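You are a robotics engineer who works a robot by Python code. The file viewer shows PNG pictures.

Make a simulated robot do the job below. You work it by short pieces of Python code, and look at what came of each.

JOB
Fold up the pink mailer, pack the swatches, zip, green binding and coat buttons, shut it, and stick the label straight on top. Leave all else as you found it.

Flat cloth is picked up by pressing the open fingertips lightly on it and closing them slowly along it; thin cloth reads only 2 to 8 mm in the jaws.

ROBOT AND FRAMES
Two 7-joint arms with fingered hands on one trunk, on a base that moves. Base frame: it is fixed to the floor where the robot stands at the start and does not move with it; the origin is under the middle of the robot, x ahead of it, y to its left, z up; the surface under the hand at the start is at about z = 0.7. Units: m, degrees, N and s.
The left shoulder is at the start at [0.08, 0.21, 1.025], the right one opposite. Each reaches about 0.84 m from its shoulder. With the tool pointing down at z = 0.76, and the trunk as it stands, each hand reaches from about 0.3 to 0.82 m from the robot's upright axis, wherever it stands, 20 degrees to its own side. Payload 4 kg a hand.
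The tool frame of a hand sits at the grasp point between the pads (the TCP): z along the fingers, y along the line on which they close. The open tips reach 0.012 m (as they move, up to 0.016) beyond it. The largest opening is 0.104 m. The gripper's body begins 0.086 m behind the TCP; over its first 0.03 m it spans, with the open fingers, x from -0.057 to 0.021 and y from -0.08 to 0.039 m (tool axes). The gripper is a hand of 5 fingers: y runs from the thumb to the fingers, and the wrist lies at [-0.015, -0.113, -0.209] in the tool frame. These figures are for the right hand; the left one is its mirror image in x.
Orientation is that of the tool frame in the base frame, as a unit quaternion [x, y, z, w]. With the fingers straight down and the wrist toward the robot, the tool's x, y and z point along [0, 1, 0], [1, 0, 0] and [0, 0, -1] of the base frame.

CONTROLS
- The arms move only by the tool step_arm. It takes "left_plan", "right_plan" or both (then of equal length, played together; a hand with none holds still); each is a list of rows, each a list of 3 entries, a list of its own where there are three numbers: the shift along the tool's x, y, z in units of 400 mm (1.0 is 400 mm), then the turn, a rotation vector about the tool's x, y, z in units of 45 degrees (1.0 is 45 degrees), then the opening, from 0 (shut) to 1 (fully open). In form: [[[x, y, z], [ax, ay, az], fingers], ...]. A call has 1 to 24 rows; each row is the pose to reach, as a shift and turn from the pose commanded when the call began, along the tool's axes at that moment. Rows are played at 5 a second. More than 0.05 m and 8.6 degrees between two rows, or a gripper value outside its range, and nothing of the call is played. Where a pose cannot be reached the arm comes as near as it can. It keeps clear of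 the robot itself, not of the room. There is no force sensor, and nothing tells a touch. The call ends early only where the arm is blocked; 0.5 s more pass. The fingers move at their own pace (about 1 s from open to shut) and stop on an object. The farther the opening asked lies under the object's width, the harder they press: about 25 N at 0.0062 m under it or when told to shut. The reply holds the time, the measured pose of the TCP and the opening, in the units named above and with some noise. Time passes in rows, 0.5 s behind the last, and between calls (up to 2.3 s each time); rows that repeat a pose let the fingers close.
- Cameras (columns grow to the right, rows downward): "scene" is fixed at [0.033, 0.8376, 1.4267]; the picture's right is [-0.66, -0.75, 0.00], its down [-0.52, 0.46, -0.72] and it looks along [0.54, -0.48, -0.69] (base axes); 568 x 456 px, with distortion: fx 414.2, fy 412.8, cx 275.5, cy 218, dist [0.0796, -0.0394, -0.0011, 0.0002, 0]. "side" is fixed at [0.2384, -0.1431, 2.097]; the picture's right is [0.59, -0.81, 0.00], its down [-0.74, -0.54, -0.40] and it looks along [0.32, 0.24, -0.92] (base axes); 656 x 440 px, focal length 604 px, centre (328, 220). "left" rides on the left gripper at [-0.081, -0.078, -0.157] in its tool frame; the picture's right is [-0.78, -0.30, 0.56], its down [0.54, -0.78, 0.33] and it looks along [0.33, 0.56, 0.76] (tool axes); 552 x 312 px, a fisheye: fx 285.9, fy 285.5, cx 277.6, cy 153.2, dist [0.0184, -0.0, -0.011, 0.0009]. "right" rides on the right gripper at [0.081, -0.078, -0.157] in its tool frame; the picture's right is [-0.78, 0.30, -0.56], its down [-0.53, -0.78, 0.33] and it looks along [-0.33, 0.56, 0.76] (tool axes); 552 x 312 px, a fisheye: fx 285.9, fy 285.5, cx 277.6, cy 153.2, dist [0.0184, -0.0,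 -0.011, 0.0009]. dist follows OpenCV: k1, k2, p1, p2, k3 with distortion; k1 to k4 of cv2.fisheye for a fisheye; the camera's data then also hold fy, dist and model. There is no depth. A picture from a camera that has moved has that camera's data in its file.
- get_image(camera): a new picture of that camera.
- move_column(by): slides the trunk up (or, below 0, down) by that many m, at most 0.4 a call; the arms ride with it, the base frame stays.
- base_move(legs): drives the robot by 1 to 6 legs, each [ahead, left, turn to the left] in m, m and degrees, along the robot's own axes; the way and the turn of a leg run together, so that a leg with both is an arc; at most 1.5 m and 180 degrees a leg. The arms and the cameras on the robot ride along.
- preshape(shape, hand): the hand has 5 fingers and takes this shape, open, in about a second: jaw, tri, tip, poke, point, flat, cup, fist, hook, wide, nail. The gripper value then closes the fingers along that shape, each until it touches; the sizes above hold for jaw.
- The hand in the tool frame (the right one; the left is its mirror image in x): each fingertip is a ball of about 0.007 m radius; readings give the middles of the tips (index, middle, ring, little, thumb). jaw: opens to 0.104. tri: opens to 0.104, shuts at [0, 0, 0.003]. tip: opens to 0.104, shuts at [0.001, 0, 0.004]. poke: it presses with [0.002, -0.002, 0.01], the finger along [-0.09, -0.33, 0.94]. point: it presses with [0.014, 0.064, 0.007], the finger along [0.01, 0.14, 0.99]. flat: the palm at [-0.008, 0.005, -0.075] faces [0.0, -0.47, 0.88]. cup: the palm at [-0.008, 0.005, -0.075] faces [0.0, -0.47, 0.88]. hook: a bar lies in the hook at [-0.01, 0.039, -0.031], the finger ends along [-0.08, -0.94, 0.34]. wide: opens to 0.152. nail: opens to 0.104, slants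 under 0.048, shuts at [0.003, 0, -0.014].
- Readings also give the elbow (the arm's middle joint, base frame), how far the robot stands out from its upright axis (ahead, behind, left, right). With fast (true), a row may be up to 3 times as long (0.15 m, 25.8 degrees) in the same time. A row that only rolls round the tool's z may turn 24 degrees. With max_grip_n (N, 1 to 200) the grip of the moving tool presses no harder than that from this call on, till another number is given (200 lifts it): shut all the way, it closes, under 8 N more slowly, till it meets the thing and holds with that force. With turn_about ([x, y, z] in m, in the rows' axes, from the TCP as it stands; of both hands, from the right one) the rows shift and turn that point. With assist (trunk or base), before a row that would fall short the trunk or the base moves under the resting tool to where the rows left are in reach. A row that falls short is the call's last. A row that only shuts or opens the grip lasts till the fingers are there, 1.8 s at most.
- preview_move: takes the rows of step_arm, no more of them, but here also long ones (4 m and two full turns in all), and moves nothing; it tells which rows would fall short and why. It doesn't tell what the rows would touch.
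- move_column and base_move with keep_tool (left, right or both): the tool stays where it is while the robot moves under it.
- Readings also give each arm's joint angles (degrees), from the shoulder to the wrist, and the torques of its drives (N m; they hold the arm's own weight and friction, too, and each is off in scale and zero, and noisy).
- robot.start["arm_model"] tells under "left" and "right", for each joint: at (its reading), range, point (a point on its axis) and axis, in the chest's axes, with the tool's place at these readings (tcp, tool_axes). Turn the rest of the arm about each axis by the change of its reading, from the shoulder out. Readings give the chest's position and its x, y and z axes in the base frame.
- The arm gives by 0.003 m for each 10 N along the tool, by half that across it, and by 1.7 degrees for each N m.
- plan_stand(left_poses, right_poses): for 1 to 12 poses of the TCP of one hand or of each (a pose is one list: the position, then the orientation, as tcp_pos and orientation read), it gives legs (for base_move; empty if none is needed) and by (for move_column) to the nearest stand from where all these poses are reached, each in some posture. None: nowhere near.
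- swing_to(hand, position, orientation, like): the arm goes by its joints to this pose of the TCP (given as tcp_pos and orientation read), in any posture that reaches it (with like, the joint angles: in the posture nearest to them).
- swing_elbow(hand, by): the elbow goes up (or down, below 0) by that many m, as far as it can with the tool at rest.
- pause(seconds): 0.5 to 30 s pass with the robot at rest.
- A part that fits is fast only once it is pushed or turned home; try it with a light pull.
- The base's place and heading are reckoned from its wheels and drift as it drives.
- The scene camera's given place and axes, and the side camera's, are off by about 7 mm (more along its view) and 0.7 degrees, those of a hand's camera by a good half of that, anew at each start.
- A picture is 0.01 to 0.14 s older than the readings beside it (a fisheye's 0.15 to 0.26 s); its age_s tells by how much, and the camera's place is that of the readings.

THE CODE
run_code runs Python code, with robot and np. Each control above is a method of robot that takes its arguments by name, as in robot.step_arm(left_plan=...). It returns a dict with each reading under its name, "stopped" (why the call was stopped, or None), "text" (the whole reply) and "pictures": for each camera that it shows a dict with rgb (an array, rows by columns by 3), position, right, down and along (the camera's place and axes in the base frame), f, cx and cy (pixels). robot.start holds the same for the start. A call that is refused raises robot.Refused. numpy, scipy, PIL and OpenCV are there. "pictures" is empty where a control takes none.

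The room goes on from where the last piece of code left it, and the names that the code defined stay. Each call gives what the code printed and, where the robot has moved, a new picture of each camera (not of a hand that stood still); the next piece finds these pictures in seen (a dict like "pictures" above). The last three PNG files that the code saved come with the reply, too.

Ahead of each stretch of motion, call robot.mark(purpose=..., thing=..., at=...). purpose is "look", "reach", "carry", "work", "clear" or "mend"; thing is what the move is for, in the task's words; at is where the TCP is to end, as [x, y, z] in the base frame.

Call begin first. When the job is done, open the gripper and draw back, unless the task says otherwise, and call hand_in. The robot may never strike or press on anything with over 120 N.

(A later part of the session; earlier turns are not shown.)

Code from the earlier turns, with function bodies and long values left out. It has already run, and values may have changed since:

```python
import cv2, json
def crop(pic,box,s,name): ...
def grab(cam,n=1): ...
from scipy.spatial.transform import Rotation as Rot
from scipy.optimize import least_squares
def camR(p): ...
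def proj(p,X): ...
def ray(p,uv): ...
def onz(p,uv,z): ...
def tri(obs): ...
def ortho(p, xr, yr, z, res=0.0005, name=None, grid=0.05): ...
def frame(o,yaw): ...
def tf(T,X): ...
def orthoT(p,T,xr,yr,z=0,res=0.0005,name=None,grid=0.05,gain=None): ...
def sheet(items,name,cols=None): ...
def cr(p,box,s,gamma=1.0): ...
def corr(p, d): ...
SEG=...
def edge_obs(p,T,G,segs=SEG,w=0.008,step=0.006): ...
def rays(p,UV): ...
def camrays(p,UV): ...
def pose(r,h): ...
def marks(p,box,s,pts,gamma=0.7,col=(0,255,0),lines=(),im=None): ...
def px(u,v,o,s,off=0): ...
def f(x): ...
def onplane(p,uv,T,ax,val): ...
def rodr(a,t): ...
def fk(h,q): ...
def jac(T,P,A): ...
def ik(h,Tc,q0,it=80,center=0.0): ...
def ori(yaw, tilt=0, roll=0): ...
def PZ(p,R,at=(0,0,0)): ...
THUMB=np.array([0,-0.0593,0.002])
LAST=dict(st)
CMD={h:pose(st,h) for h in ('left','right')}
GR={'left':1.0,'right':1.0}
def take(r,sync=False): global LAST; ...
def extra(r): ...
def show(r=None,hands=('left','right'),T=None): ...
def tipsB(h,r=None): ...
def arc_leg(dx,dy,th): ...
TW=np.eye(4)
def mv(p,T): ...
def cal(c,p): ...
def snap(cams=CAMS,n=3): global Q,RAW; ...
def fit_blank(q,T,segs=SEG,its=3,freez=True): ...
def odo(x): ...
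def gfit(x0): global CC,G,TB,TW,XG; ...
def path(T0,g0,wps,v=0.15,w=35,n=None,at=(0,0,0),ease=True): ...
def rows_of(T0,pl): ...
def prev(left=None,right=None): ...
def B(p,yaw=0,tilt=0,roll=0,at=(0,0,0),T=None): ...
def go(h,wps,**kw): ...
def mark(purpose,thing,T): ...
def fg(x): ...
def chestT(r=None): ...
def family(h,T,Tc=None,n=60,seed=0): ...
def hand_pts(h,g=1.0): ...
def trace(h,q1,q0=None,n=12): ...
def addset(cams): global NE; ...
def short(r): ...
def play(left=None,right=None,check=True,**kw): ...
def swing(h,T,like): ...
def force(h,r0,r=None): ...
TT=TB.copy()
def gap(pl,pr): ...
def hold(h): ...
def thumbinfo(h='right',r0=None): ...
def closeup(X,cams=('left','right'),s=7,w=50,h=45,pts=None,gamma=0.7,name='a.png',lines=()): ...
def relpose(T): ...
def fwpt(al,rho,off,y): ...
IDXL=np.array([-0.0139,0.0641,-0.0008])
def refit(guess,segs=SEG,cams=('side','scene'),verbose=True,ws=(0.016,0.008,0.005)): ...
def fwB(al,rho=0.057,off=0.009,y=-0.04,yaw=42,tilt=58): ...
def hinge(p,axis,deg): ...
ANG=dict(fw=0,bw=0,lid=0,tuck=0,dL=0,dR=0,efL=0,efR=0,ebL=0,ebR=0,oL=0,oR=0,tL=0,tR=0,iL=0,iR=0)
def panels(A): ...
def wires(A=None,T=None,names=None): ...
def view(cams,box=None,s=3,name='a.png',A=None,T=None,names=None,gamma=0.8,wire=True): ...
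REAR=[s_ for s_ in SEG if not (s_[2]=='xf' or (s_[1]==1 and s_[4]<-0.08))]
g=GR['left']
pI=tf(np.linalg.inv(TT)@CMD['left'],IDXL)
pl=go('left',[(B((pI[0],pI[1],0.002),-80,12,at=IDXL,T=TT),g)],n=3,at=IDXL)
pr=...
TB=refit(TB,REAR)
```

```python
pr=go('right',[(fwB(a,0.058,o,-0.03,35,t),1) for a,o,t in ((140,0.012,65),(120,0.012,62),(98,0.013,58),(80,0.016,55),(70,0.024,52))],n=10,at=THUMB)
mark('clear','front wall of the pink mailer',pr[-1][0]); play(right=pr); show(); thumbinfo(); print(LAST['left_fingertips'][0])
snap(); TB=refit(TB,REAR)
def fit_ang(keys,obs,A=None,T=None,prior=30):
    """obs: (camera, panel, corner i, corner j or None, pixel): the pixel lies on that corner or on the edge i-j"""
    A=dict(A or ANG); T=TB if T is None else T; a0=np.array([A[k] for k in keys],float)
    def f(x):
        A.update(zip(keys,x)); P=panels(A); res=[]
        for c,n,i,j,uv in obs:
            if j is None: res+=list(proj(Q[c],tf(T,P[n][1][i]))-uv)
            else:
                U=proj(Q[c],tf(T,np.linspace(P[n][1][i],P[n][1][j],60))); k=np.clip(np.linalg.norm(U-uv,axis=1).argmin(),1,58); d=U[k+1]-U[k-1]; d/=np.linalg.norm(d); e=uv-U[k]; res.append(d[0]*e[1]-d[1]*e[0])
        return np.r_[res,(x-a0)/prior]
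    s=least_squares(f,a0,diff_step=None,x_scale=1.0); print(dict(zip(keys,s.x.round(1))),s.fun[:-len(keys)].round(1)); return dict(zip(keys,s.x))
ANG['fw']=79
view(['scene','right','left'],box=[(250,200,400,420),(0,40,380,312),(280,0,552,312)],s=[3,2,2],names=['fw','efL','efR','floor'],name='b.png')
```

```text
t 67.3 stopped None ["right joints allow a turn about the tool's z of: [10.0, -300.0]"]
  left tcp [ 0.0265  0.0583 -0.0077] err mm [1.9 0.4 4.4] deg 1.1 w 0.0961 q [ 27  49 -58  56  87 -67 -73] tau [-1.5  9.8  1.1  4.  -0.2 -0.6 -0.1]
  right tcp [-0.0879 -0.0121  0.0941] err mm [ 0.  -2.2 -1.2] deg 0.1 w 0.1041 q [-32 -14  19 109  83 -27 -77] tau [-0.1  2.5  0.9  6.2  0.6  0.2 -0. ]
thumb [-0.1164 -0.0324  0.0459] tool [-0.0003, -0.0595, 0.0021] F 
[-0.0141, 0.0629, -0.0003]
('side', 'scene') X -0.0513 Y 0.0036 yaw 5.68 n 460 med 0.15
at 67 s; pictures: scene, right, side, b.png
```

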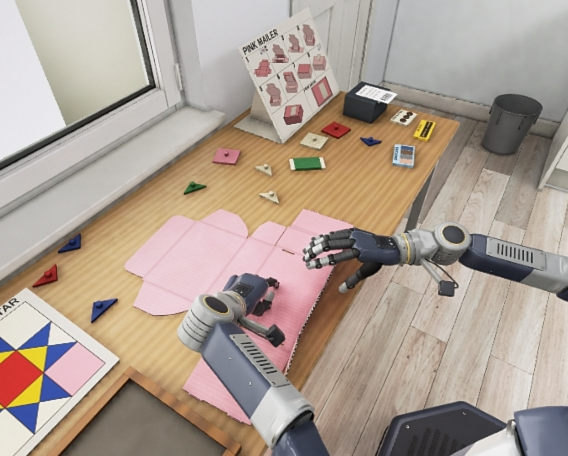

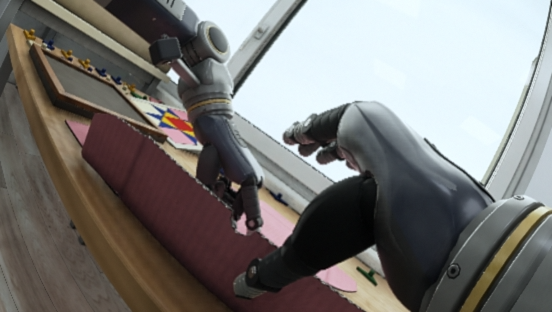

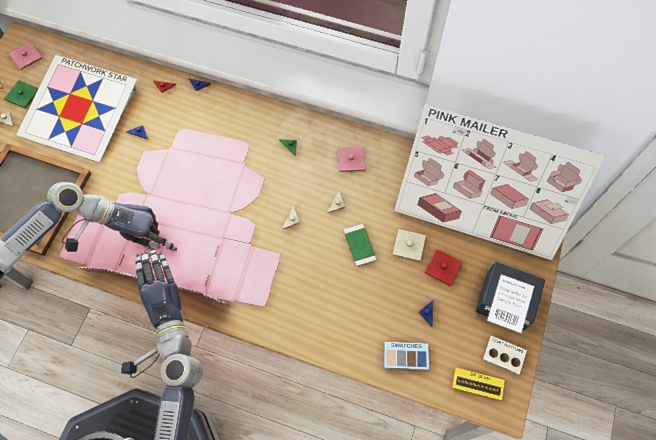

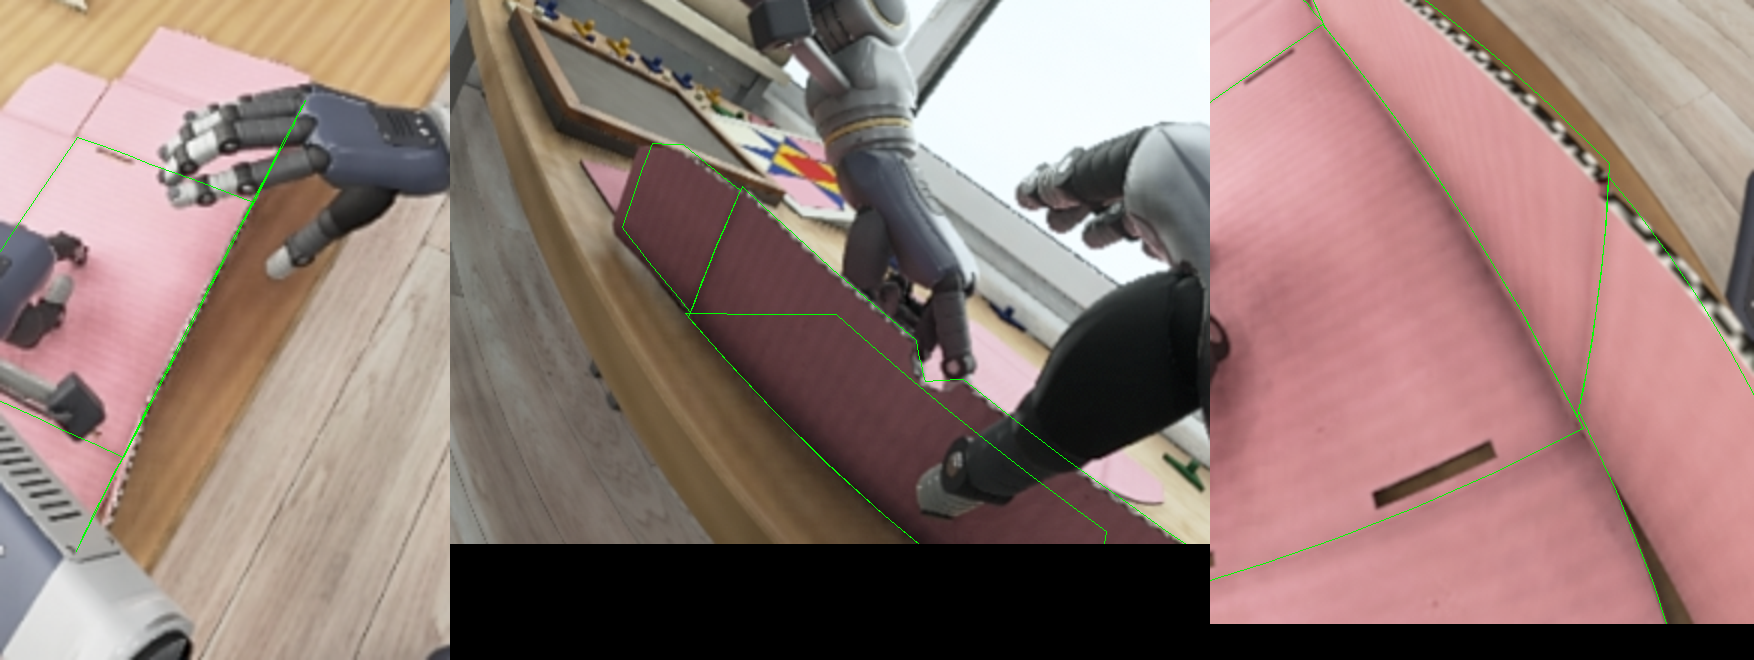

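```python
def ori2(yaw,slope,sup): return ori(yaw,90-slope)@Rot.from_euler('z',sup,degrees=True).as_matrix()
def B2(p,yaw,slope,sup,at=(0,0,0),T=None): return (TB if T is None else T)@PZ(p,ori2(yaw,slope,sup),at)
MIDL=np.array([0.011,0.059,0.004]); IDXLJ=np.array([-0.006,0.0587,0.003])
g=GR['left']
pl=go('left',[(B((0.018,-0.005,0.05),-80,10,at=IDXL),g),(B((0.0,-0.03,0.105),-55,0,at=IDXL),g),(B((-0.03,-0.045,0.11),-22,-10,at=IDXL),g)],n=16,at=IDXL)
pr=go('right',[(B((-0.12,-0.09,0.13),40,52),0.8),(B2((-0.05,-0.22,0.12),70,35,25,T=TT),0.3),(B2((0.06,-0.215,0.06),88,27,58,T=TT),0.0)],n=16)
print(gap(pl,pr)); r=robot.preview_move(left_plan=rows_of(CMD['left'],pl),right_plan=rows_of(CMD['right'],pr)); print(r['text'].split('\n')[0])
def follow(h,poses,q0=None,Tc=None):
    q=np.array(LAST[h+'_joint angles'] if q0 is None else q0,float); Tc=chestT() if Tc is None else Tc
    for T in poses:
        q,e=ik(h,np.linalg.inv(Tc)@T,q); print(q.round(0),'%.4f'%e,'elbow',fk(h,q)[1][3].round(2))
    return q
TF=TT@frame([-0.15,0.003,0],0)
follow('left',[p[0] for p in pl[3::4]]+[B((-0.06,-0.05,0.012),-20,-13,at=MIDL),B((-0.062,-0.05,0.012),-15,-13,at=MIDL,T=TF),B((0.0,-0.05,0.009),-15,5,at=MIDL,T=TF)])
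follow('right',[p[0] for p in pr[3::4]]+[B2((0.2,-0.1,0.08),88,27,58,T=TF),B2((0.14,-0.095,0.10),88,30,30,T=TF),B2((0.085,-0.095,0.09),90,35,5,T=TF),B2((0.02,-0.095,0.065),90,48,-15,T=TF)])
```

```text
(np.float64(0.096), 0, 10, 1)
every row is in reach
[ 32.  51. -62.  73.  77. -67. -47.] 0.0000 elbow [ 0.26  0.35 -0.19]
[ 30.  55. -67.  91.  56. -72.  -4.] 0.0001 elbow [ 0.28  0.35 -0.18]
[ 22.  57. -67.  98.  43. -85.  28.] 0.0000 elbow [ 0.3   0.32 -0.17]
[ 13.  59. -66.  97.  38. -97.  49.] 0.0000 elbow [ 0.32  0.28 -0.16]
[  9.  50. -74.  92.  29. -90.  56.] 0.0000 elbow [ 0.3   0.26 -0.2 ]
[  11.   42.  -84.  110.   21. -100.   66.] 0.0000 elbow [ 0.27  0.27 -0.22]
[ 22.  39. -98. 108.   0. -84.  69.] 0.0000 elbow [ 0.25  0.3  -0.23]
[-26. -15.  35. 114.  88. -52. -74.] 0.0001 elbow [-0.01 -0.24 -0.29]
[-15.  16.  56.  93.  76. -95. -66.] 0.0002 elbow [ 0.14 -0.18 -0.29]
[   6.   41.   50.   57.   57. -101.  -64.] 0.0000 elbow [ 0.27 -0.22 -0.23]
[ 24.  61.  45.   3.  45. -82. -68.] 0.0001 elbow [ 0.32 -0.3  -0.16]
[ -6.  47.  50.  41.  52. -82. -53.] 0.0000 elbow [ 0.29 -0.18 -0.22]
[ -6.  43.  49.  47.  60. -99. -74.] 0.0000 elbow [ 0.27 -0.18 -0.23]
[  -3.   43.   43.   46.   60. -114.  -95.] 0.0000 elbow [ 0.27 -0.19 -0.23]
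[   8.   32.    9.   62.   74. -115. -102.] 0.0010 elbow [ 0.22 -0.23 -0.26]
at 67 s; pictures: scene, side
```

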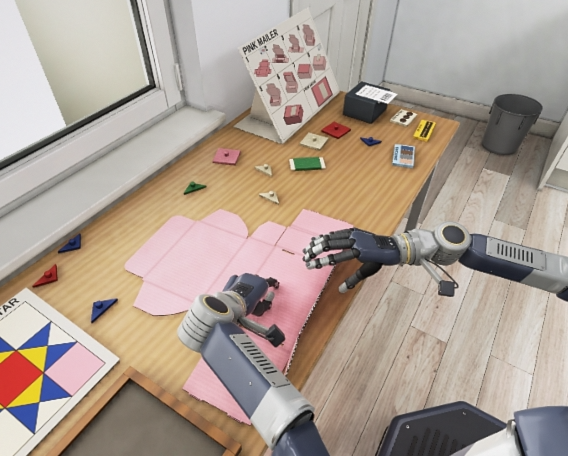

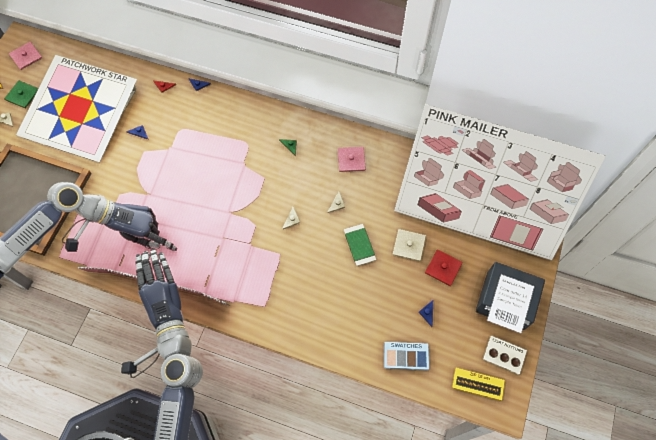

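```python
Rb=TT@frame([-0.594,-0.10,0],13.0); Rb[2,3]=0
def chest_at(Rb):
    x,y,hd=LAST['robot x, y, heading']; return Rb@np.linalg.inv(frame([x,y,0],hd))@chestT()
Tc=chest_at(Rb)
follow('right',[B2((0.06,-0.215,0.06),88,27,58,T=TT),B2((0.2,-0.1,0.08),88,27,58,T=TF),B2((0.14,-0.095,0.10),88,30,30,T=TF),B2((0.085,-0.095,0.09),90,35,5,T=TF),B2((0.02,-0.095,0.065),90,48,-15,T=TF)],q0=[-15,16,40,93,76,-95,-66],Tc=Tc)
follow('left',[B((-0.06,-0.05,0.012),-20,-13,at=MIDL),B((-0.062,-0.05,0.012),-12,-13,at=MIDL,T=TF),B((0.0,-0.05,0.009),-12,5,at=MIDL,T=TF)],q0=[13,59,-66,97,38,-97,49],Tc=Tc)
pl=go('left',[(B((0.018,-0.005,0.05),-80,10,at=IDXL),g),(B((0.0,-0.025,0.10),-60,0,at=IDXL),g),(B((-0.03,-0.04,0.105),-33,-8,at=IDXL),1.0)],n=12,at=IDXL)
pr=go('right',[(B((-0.12,-0.09,0.13),40,52),0.8),(B2((-0.07,-0.22,0.13),60,38,20,T=TT),0.0)],n=12)
print(gap(pl,pr))
mark('reach','back wall and lid of the pink mailer',pr[-1][0]); play(pl,pr)
take(robot.preshape(shape='jaw',hand='left')); GR['left']=1.0
def drive(Rb,**kw):
    x,y,hd=LAST['robot x, y, heading']; D=np.linalg.inv(frame([x,y,0],hd))@Rb; old=frame([x,y,0],hd)
    r=take(robot.base_move(legs=[arc_leg(D[0,3],D[1,3],np.degrees(np.arctan2(D[1,0],D[0,0])))],**kw),True); print(r['robot x, y, heading'],extra(r)); return r
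drive(Rb); show()
```

```text
[ 12.  40.  46.  46.  58. -87. -53.] 0.0000 elbow [ 0.26 -0.24 -0.24]
[ -9.  34.  48.  60.  62. -75. -45.] 0.0000 elbow [ 0.23 -0.17 -0.26]
[ -9.  30.  46.  65.  72. -89. -67.] 0.0000 elbow [ 0.21 -0.18 -0.27]
[  -6.   30.   41.   65.   73. -105.  -87.] 0.0000 elbow [ 0.21 -0.19 -0.27]
[  -7.   24.   34.   77.   67. -113.  -97.] 0.0000 elbow [ 0.18 -0.19 -0.28]
[ 12.  50. -75.  92.  34. -85.  42.] 0.0000 elbow [ 0.3   0.27 -0.19]
[ 21.  40. -87. 113.  23. -95.  53.] 0.0000 elbow [ 0.25  0.3  -0.23]
[  32.   37. -100.  110.    3.  -75.   54.] 0.0000 elbow [ 0.22  0.32 -0.24]
(np.float64(0.091), 0, 10, 1)
[-0.0635, 0.2175, 30.6] []
t 73.9 stopped None []
  left tcp [-0.0877  0.02    0.1128] err mm [0. 0. 0.] deg 0.0 w 0.0945 q [ 19  57 -67 100  40 -91  36] tau [-0.2 11.4  4.5  3.7 -0.5  0.7  0. ]
  right tcp [ 0.0002 -0.1935  0.1298] err mm [0. 0. 0.] deg 0.0 w 0.0 q [ -6  27  55  85  67 -98 -65] tau [-0.3  9.5 -0.9  4.6  1.2  0.2  0. ]
at 74 s; pictures: scene, right, left, side
```

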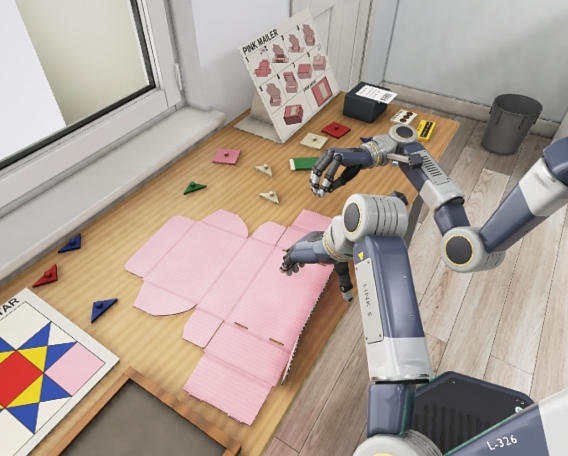

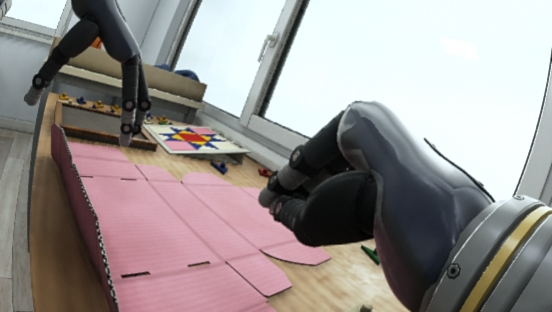

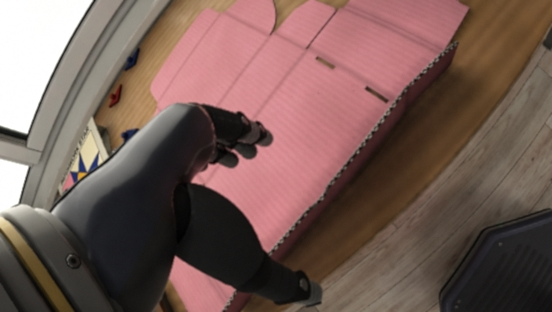

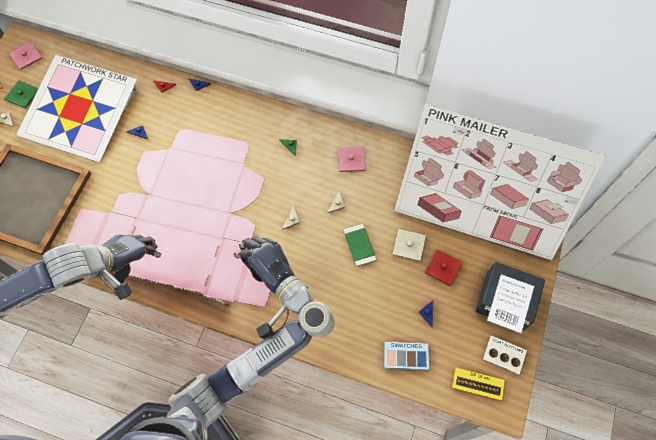

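```python
snap(n=4); Tf=refit(TB,REAR); 
for c in ('left','right'): refit(Tf,REAR,cams=(c,),ws=(0.012,0.007,0.005))
Th=refit(Tf,REAR,cams=('left','right'),ws=(0.012,0.007,0.005))
def reg(D):
    global TW,TT,TB
    TW=D@TW; TT=D@TT; TB=D@TB
    for c in ('scene','side'):
        if c in RAW: Q[c]=cal(c,RAW[c])
TB=Tf; reg(Th@np.linalg.inv(Tf)); print(relpose(TB))
view(['left','right'],box=[(140,0,500,312),(30,100,340,312)],s=2.4,name='a.png')
```

```text
('side', 'scene') X -0.0519 Y 0.0037 yaw 5.68 n 504 med 0.15
('left',) X -0.0535 Y 0.0093 yaw 5.91 n 153 med 0.52
('right',) X -0.0506 Y 0.0089 yaw 5.88 n 177 med 0.23
('left', 'right') X -0.0516 Y 0.0095 yaw 5.72 n 313 med 0.54
X -0.0519 Y 0.0037 yaw 5.68
at 78 s; pictures: a.png
```

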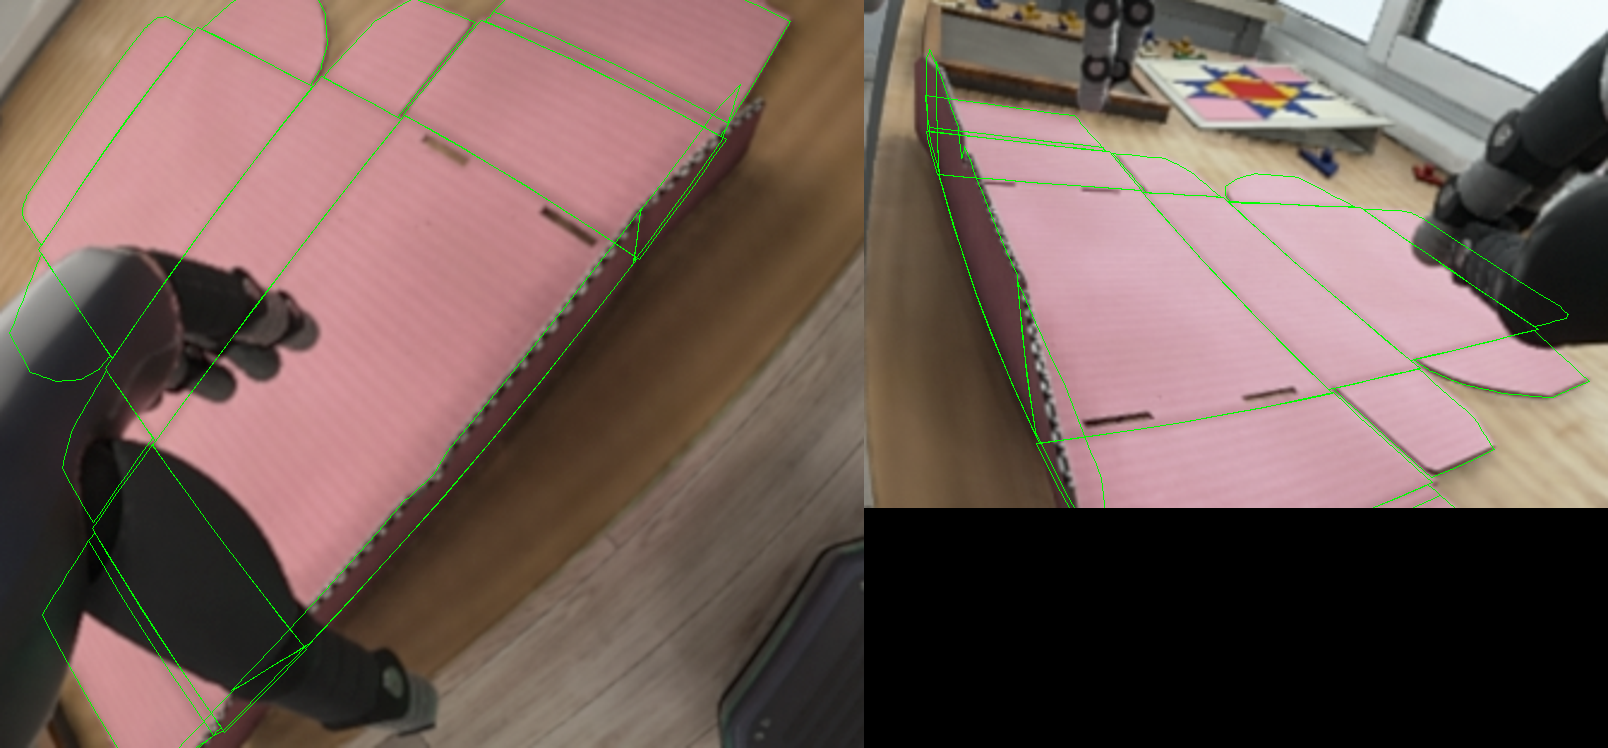

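```python
ANG.update(fw=77,efL=-8,efR=-9)
pl=go('left',[(B((-0.045,-0.048,0.045),-12,-13,at=MIDL),1),(B((-0.058,-0.048,0.0135),-11,-13,at=MIDL),1)],n=7,at=MIDL)
pS=tf(np.linalg.inv(TT)@pl[-1][0],MIDL); print(pS)
pl+=path(pl[-1][0],1,[(B((-0.216,pS[1],0.0135),-6,-13,at=MIDL,T=TT),1)],n=12,at=MIDL)
Tsb=B2((0.06,-0.215,0.068),88,27,58,T=TT)
pr=go('right',[(B2((0.03,-0.22,0.105),82,31,45,T=TT),0),(Tsb,0)],n=14)
hp=hand_pts('right',0); X=tf(np.linalg.inv(TT)@Tsb,hp[:,:3]); print(np.c_[X,X[:,2]-hp[:,3]].round(3)); print(gap(pl,pr))
mark('work','pink mailer: pull it out over the table edge',pl[-1][0]); play(pl,pr); show(T=TT)
snap(); TB=refit(TT@frame([-0.15,0.003,0],0.5),REAR); print(tipsB('left'))
orthoT(Q['side'],TT,(-0.32,0.3),(-0.35,0.3),0.002,0.001,'a.png')
```

```text
[-0.1049 -0.0499  0.0135]
[[ 0.063 -0.208  0.074  0.066]
 [ 0.072 -0.214  0.061  0.053]
 [ 0.08  -0.225  0.05   0.042]
 [ 0.088 -0.246  0.047  0.039]
 [ 0.054 -0.215  0.064  0.055]
 [ 0.033 -0.248  0.067  0.055]
 [ 0.019 -0.296  0.083  0.065]
 [ 0.078 -0.238  0.103  0.092]
 [ 0.102 -0.251  0.089  0.078]
 [ 0.11  -0.266  0.07   0.059]
 [ 0.071 -0.274  0.118  0.102]
 [ 0.096 -0.299  0.082  0.066]
 [ 0.047 -0.323  0.097  0.062]
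 [ 0.007 -0.368  0.094  0.054]
 [-0.035 -0.431  0.098  0.043]
 [-0.065 -0.35   0.17   0.142]]
(np.float64(0.15), 2, 7, 0)
t 82.0 stopped None ["left joints allow a turn about the tool's z of: [230.0, -100.0]", "right joints allow a turn about the tool's z of: [160.0, -30.0]"]
  left tcp [-0.2723 -0.0559  0.0329] err mm [ 1.1 -1.   2.2] deg 0.2 w 0.0945 q [  16   39  -84  113   20 -100   60] tau [-0.6  7.9  3.6  4.8 -0.6  0.3  0.1]
  right tcp [ 0.0604 -0.2141  0.0679] err mm [ 0.4  0.9 -0.1] deg 0.1 w 0.0 q [ 10  41  52  49  54 -90 -52] tau [-0.3 13.2 -0.7  4.1  1.2 -0.3 -0. ]
('side', 'scene') X -0.1495 Y -0.0053 yaw -5.60 n 579 med 0.18
[[-0.0658 -0.0686  0.0175]
 [-0.0606 -0.051   0.0156]
 [-0.059  -0.0351  0.0188]
 [-0.0574 -0.0199  0.0385]
 [-0.176  -0.0634  0.0451]]
at 83 s; pictures: scene, right, left, side, a.png
```

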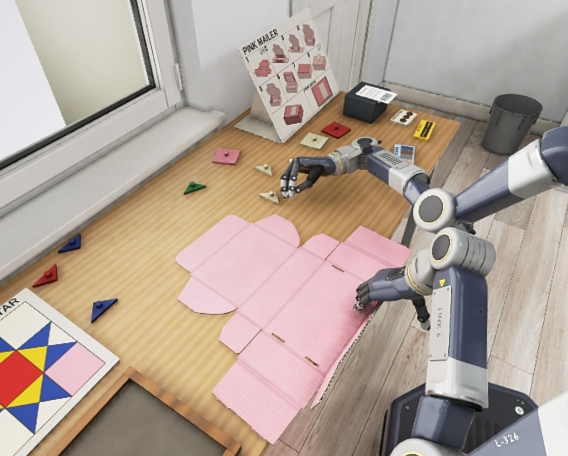

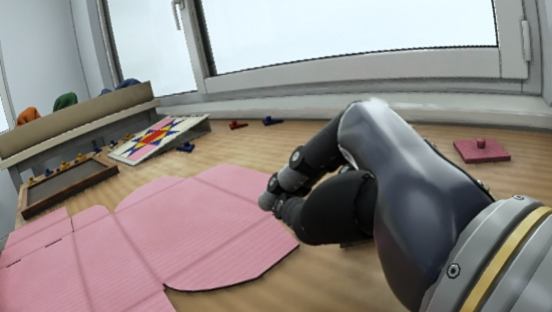

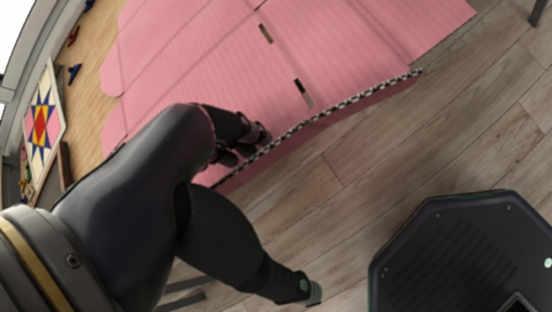

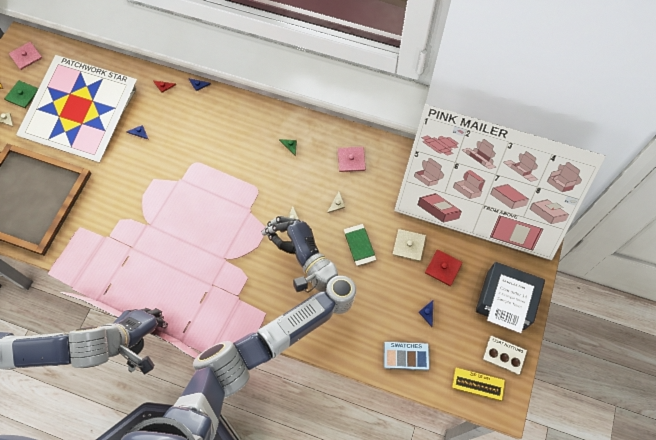

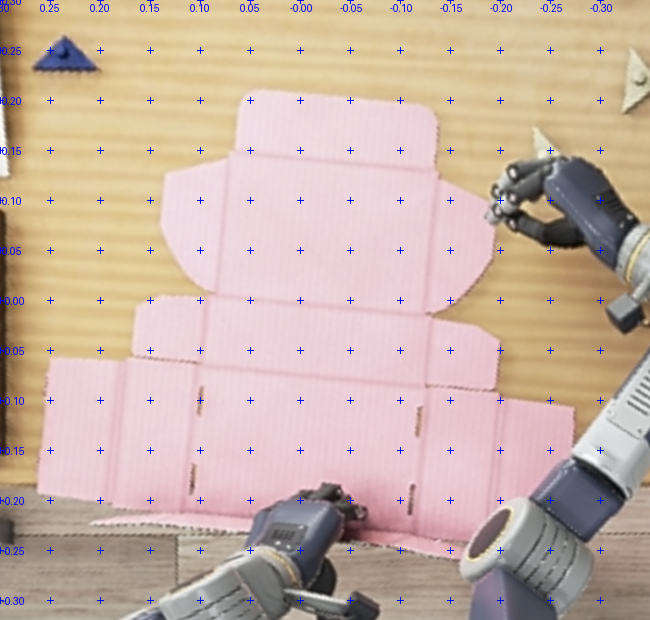

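```python
pS=tf(np.linalg.inv(TT)@CMD['left'],MIDL)
pl=go('left',[(B((pS[0]+0.001,pS[1],0.006),-6,-13,at=MIDL,T=TT),1),(B((pS[0]-0.001,pS[1],-0.0035),-6,-13,at=MIDL,T=TT),1)],n=7,at=MIDL)
pr=go('right',[(B2((0.055,-0.228,0.055),85,27,58,T=TT),0)],n=3)
mark('work','back wall and lid of the pink mailer: rock the blank',pl[-1][0]); play(pl,pr); show(T=TT)
snap()
def rock(deg): return TT@hinge((-0.184,0,-0.001),(0,-1,0),deg)@np.linalg.inv(TT)@TB
view(['scene','right'],box=[(150,150,440,456),(0,60,420,312)],s=2.2,name='a.png',T=rock(15))
```

```text
t 85.4 stopped None ["left joints allow a turn about the tool's z of: [230.0, -30.0]", "right joints allow a turn about the tool's z of: [160.0, -30.0]"]
  left tcp [-0.2722 -0.0553  0.0156] err mm [ 2.2 -0.4  1.9] deg 0.7 w 0.0948 q [ 18  38 -88 112  18 -97  60] tau [ 0.1  6.3  2.4  3.9 -0.3  0.2 -0. ]
  right tcp [ 0.0569 -0.2291  0.0565] err mm [ 1.9 -1.1  1.5] deg 0.3 w 0.0 q [ 10  39  53  50  54 -89 -53] tau [-0.1 12.7 -0.8  4.2  1.2 -0.3 -0. ]
at 87 s; pictures: scene, right, left, side, a.png
```

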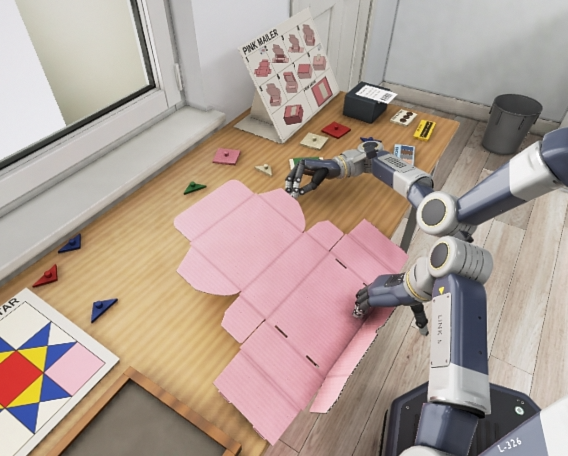

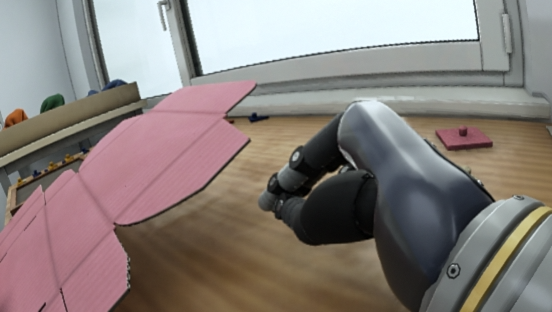

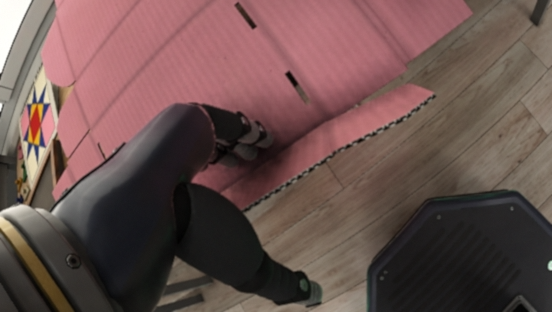

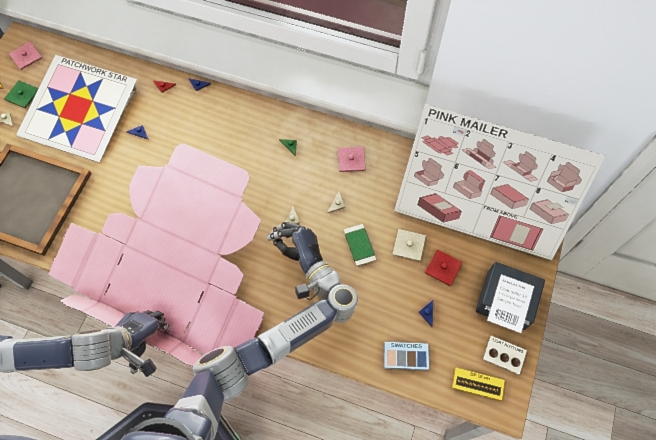

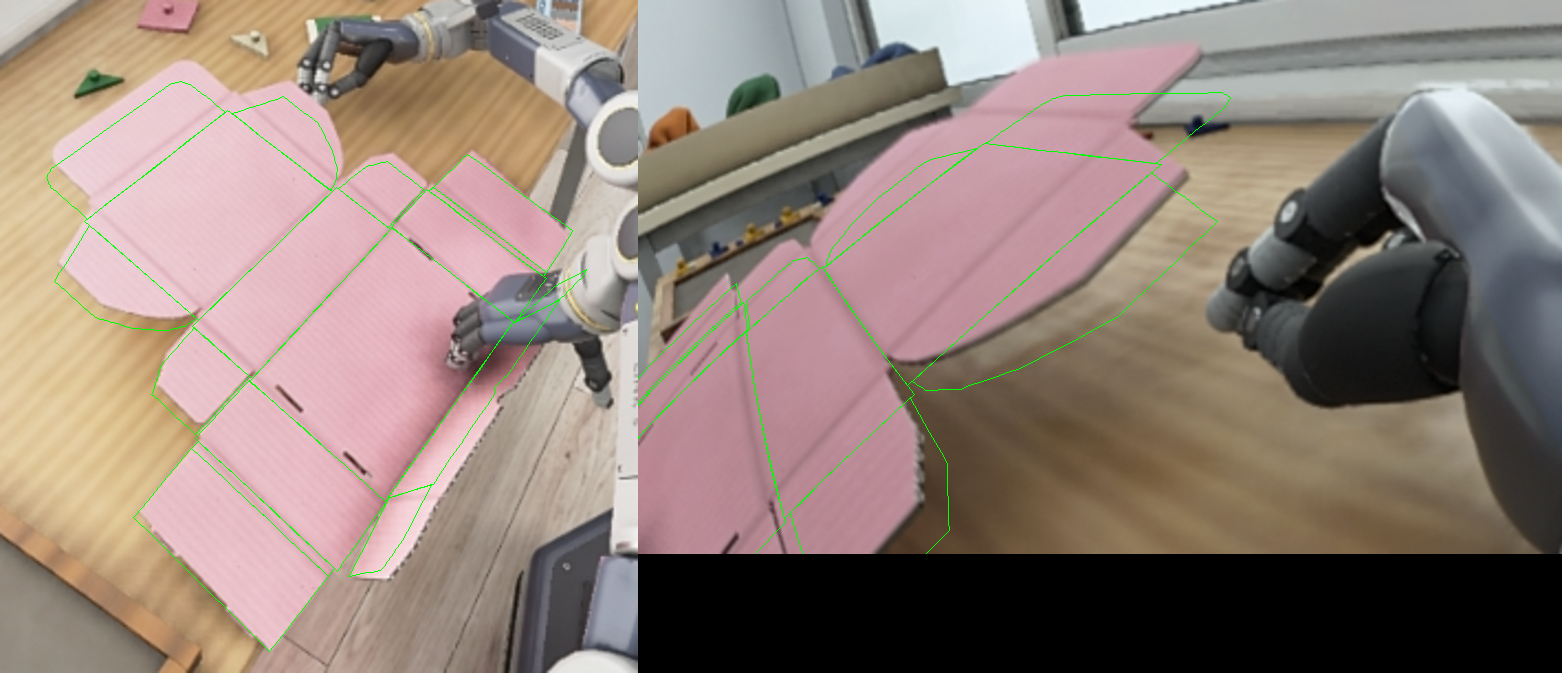

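```python
def pdist(X,poly):
    # signed distance of points to a flat polygon (sign: + on the inner face's side)
    o=poly[0]; n=np.sum(np.cross(poly-o,np.roll(poly,-1,0)-o),0); n/=np.linalg.norm(n); e1=poly[1]-o; e1/=np.linalg.norm(e1); e2=np.cross(n,e1)
    P2=np.c_[(poly-o)@e1,(poly-o)@e2].astype(np.float32)*1000; out=[]
    for x in X:
        d=cv2.pointPolygonTest(P2,(float((x-o)@e1*1000),float((x-o)@e2*1000)),True)/1000; out.append(np.hypot(max(0,-d),(x-o)@n))
    return np.array(out)
def hand_dense(h,g):
    p=hand_pts(h,g); L=[(0,7),(7,10),(1,8),(2,9),(3,9),(8,10),(8,11),(9,11),(4,5),(5,6),(10,12),(11,12),(6,12),(10,11),(12,13),(13,14)]
    return np.vstack([p]+[p[a]+(p[b]-p[a])*u for a,b in L for u in (0.33,0.67)]),[str(i) for i in range(len(p))]+['%d-%d'%(a,b) for a,b in L for u in (0,1)]
def clear(h,T,g,A=None,Tb=None,thr=0.012):
    p,nm=hand_dense(h,g); X=tf(np.linalg.inv(TB if Tb is None else Tb)@T,p[:,:3]); out={}
    for n,(M,poly) in panels(A or ANG).items():
        d=pdist(X,poly)-p[:,3]-0.0015; i=d.argmin()
        if d[i]<thr: out[n]=(round(d[i]*1000),nm[i])
    Xt=tf(np.linalg.inv(TT)@T,p[:,:3]); d=np.hypot(np.maximum(0,-0.184-Xt[:,0]),np.maximum(0,Xt[:,2]+0.001))-p[:,3]; i=d.argmin()
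    if d[i]<thr: out['table']=(round(d[i]*1000),nm[i])
    return out
A=dict(ANG); Tr=rock(19.5)
view(['scene','right'],box=[(150,150,440,456),(0,60,420,312)],s=1.8,name='a.png',T=Tr)
for y in (-0.16,-0.145,-0.135):
    for z in (0.05,0.045): print(y,z,clear('right',B2((0.212,y,z),88,24,62),0,Tb=Tr,thr=0.03))
for a,rho,y,sl,su in [(25,0.145,-0.14,24,62),(40,0.14,-0.115,26,50),(60,0.125,-0.10,30,32),(80,0.105,-0.095,34,15),(100,0.09,-0.095,38,2),(120,0.085,-0.095,43,-8),(140,0.085,-0.095,48,-15)]:
    A['bw']=a; al=np.radians(a); p=(0.0742+rho*np.cos(al)+0.016*np.sin(al),y,0.001+rho*np.sin(al)-0.016*np.cos(al))
    print(a,np.round(p,3),clear('right',B2(p,88,sl,su),0,A),'| left',clear('left',B((0.005,-0.055,0.009),-4,3,at=MIDL),1,A))
```

```text
-0.16 0.05 {'dR': (3, '0-7'), 'table': (18, '3')}
-0.16 0.045 {'dR': (7, '0-7'), 'table': (13, '3')}
-0.145 0.05 {'dR': (-6, '7'), 'table': (18, '3')}
-0.145 0.045 {'dR': (-1, '7'), 'table': (13, '3')}
-0.135 0.05 {'lid': (26, '0'), 'dR': (-10, '7-10'), 'table': (18, '3')}
-0.135 0.045 {'dR': (-7, '7-10'), 'table': (13, '3')}
25 [ 0.212 -0.14   0.048] {'dR': (-11, '0-7')} | left {'floor': (-2, '1'), 'fw': (-1, '5-6'), 'table': (2, '1')}
40 [ 0.192 -0.115  0.079] {'lid': (3, '0'), 'dR': (-12, '8-10')} | left {'floor': (-2, '1'), 'fw': (-1, '5-6'), 'table': (2, '1')}
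60 [ 0.151 -0.1    0.101] {'lid': (-4, '0-7'), 'dR': (-15, '5-6')} | left {'floor': (-2, '1'), 'fw': (-1, '5-6'), 'table': (2, '1')}
80 [ 0.108 -0.095  0.102] {'lid': (-4, '7'), 'dR': (-18, '10-12')} | left {'floor': (-2, '1'), 'fw': (-1, '5-6'), 'table': (2, '1')}
100 [ 0.074 -0.095  0.092] {'bw': (7, '4-5'), 'lid': (2, '0'), 'dR': (-1, '5'), 'ebR': (8, '5')} | left {'floor': (-2, '1'), 'fw': (-1, '5-6'), 'table': (2, '1')}
120 [ 0.046 -0.095  0.083] {'bw': (5, '4'), 'lid': (2, '0'), 'dR': (3, '4-5'), 'ebR': (7, '4-5')} | left {'floor': (-2, '1'), 'fw': (-1, '5-6'), 'table': (2, '1')}
140 [ 0.019 -0.095  0.068] {'bw': (5, '4'), 'lid': (2, '4'), 'dR': (3, '4'), 'ebR': (8, '4-5')} | left {'floor': (-2, '1'), 'fw': (-1, '5-6'), 'bw': (3, '8'), 'lid': (-29, '12-13'), 'tuck': (-40, '13-14'), 'table': (2, '1')}
at 87 s; pictures: a.png
```

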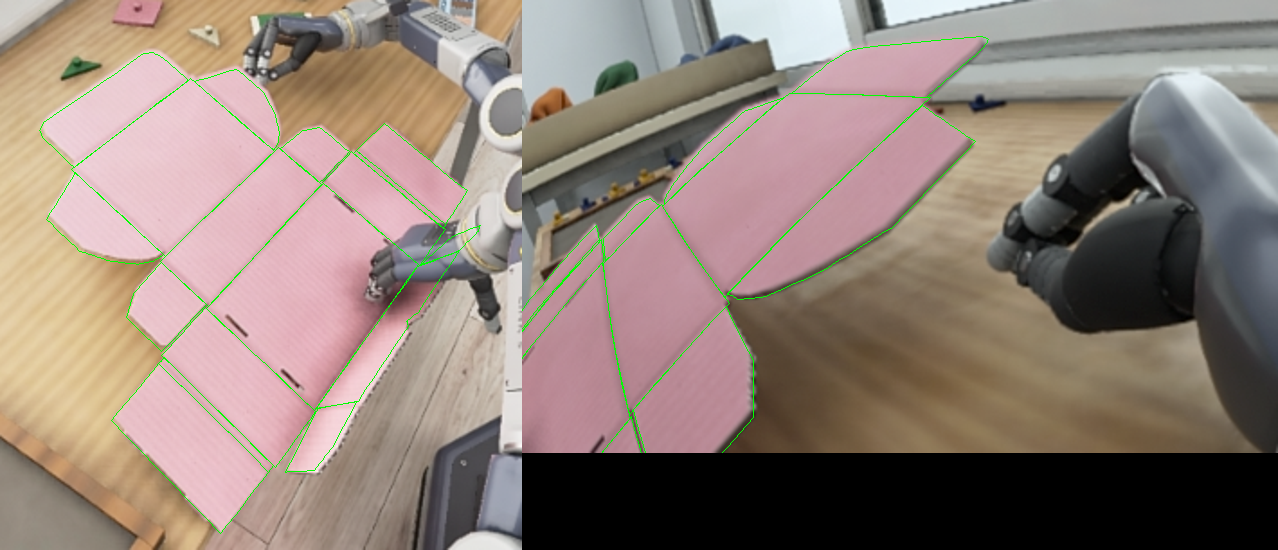

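```python
pr=go('right',[(B2((0.212,-0.175,0.046),86,25,61),0),(B2((0.212,-0.142,0.045),88,24,62),0)],n=6)
mark('reach','back wall and lid of the pink mailer',pr[-1][0])
pl=[(CMD['left'],1)]*5+go('left',[(B((-0.045,-0.052,0.006),-2,-11,at=MIDL),1),(B((-0.008,-0.055,0.02),-4,-3,at=MIDL),1),(B((0.005,-0.055,0.016),-4,2,at=MIDL),1),(B((0.006,-0.055,0.003),-4,3,at=MIDL),1)],n=11,at=MIDL)
pr+=[pr[-1]]*5+path(pr[-1][0],0,[(B2((0.208,-0.132,0.054),88,24,60),0)],n=5)
play(pl,pr); show(); print(tipsB('left')[:3])
snap()
FLO=[s_ for s_ in SEG if (s_[2] in('yi','xi','b','ys','yo'))]
TB=refit(TB,FLO); ANG['bw']=32
view(['scene','right'],box=[(150,130,440,456),(0,0,420,312)],s=2,name='a.png')
```

```text
t 90.9 stopped None ["left joints allow a turn about the tool's z of: [230.0, -60.0]", "right joints allow a turn about the tool's z of: [170.0, -50.0]"]
  left tcp [-0.0531 -0.0621  0.0106] err mm [ 0.6 -0.3  6.7] deg 1.6 w 0.0932 q [ 24  38 -96 108   3 -79  59] tau [ 0.7  5.6  2.   1.2 -0.2  0.1  0.1]
  right tcp [ 0.2082 -0.1313  0.0554] err mm [0.2 0.7 1.4] deg 0.2 w 0.0 q [ -9  32  60  61  61 -79 -48] tau [ 0.  12.4 -1.6  4.8  1.4 -0.6  0. ]
[[ 0.0051 -0.0717  0.0124]
 [ 0.0077 -0.0554  0.0123]
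 [ 0.009  -0.0396  0.0142]]
('side', 'scene') X -0.1593 Y 0.0009 yaw -0.96 n 143 med 0.74
at 92 s; pictures: scene, right, left, side, a.png
```

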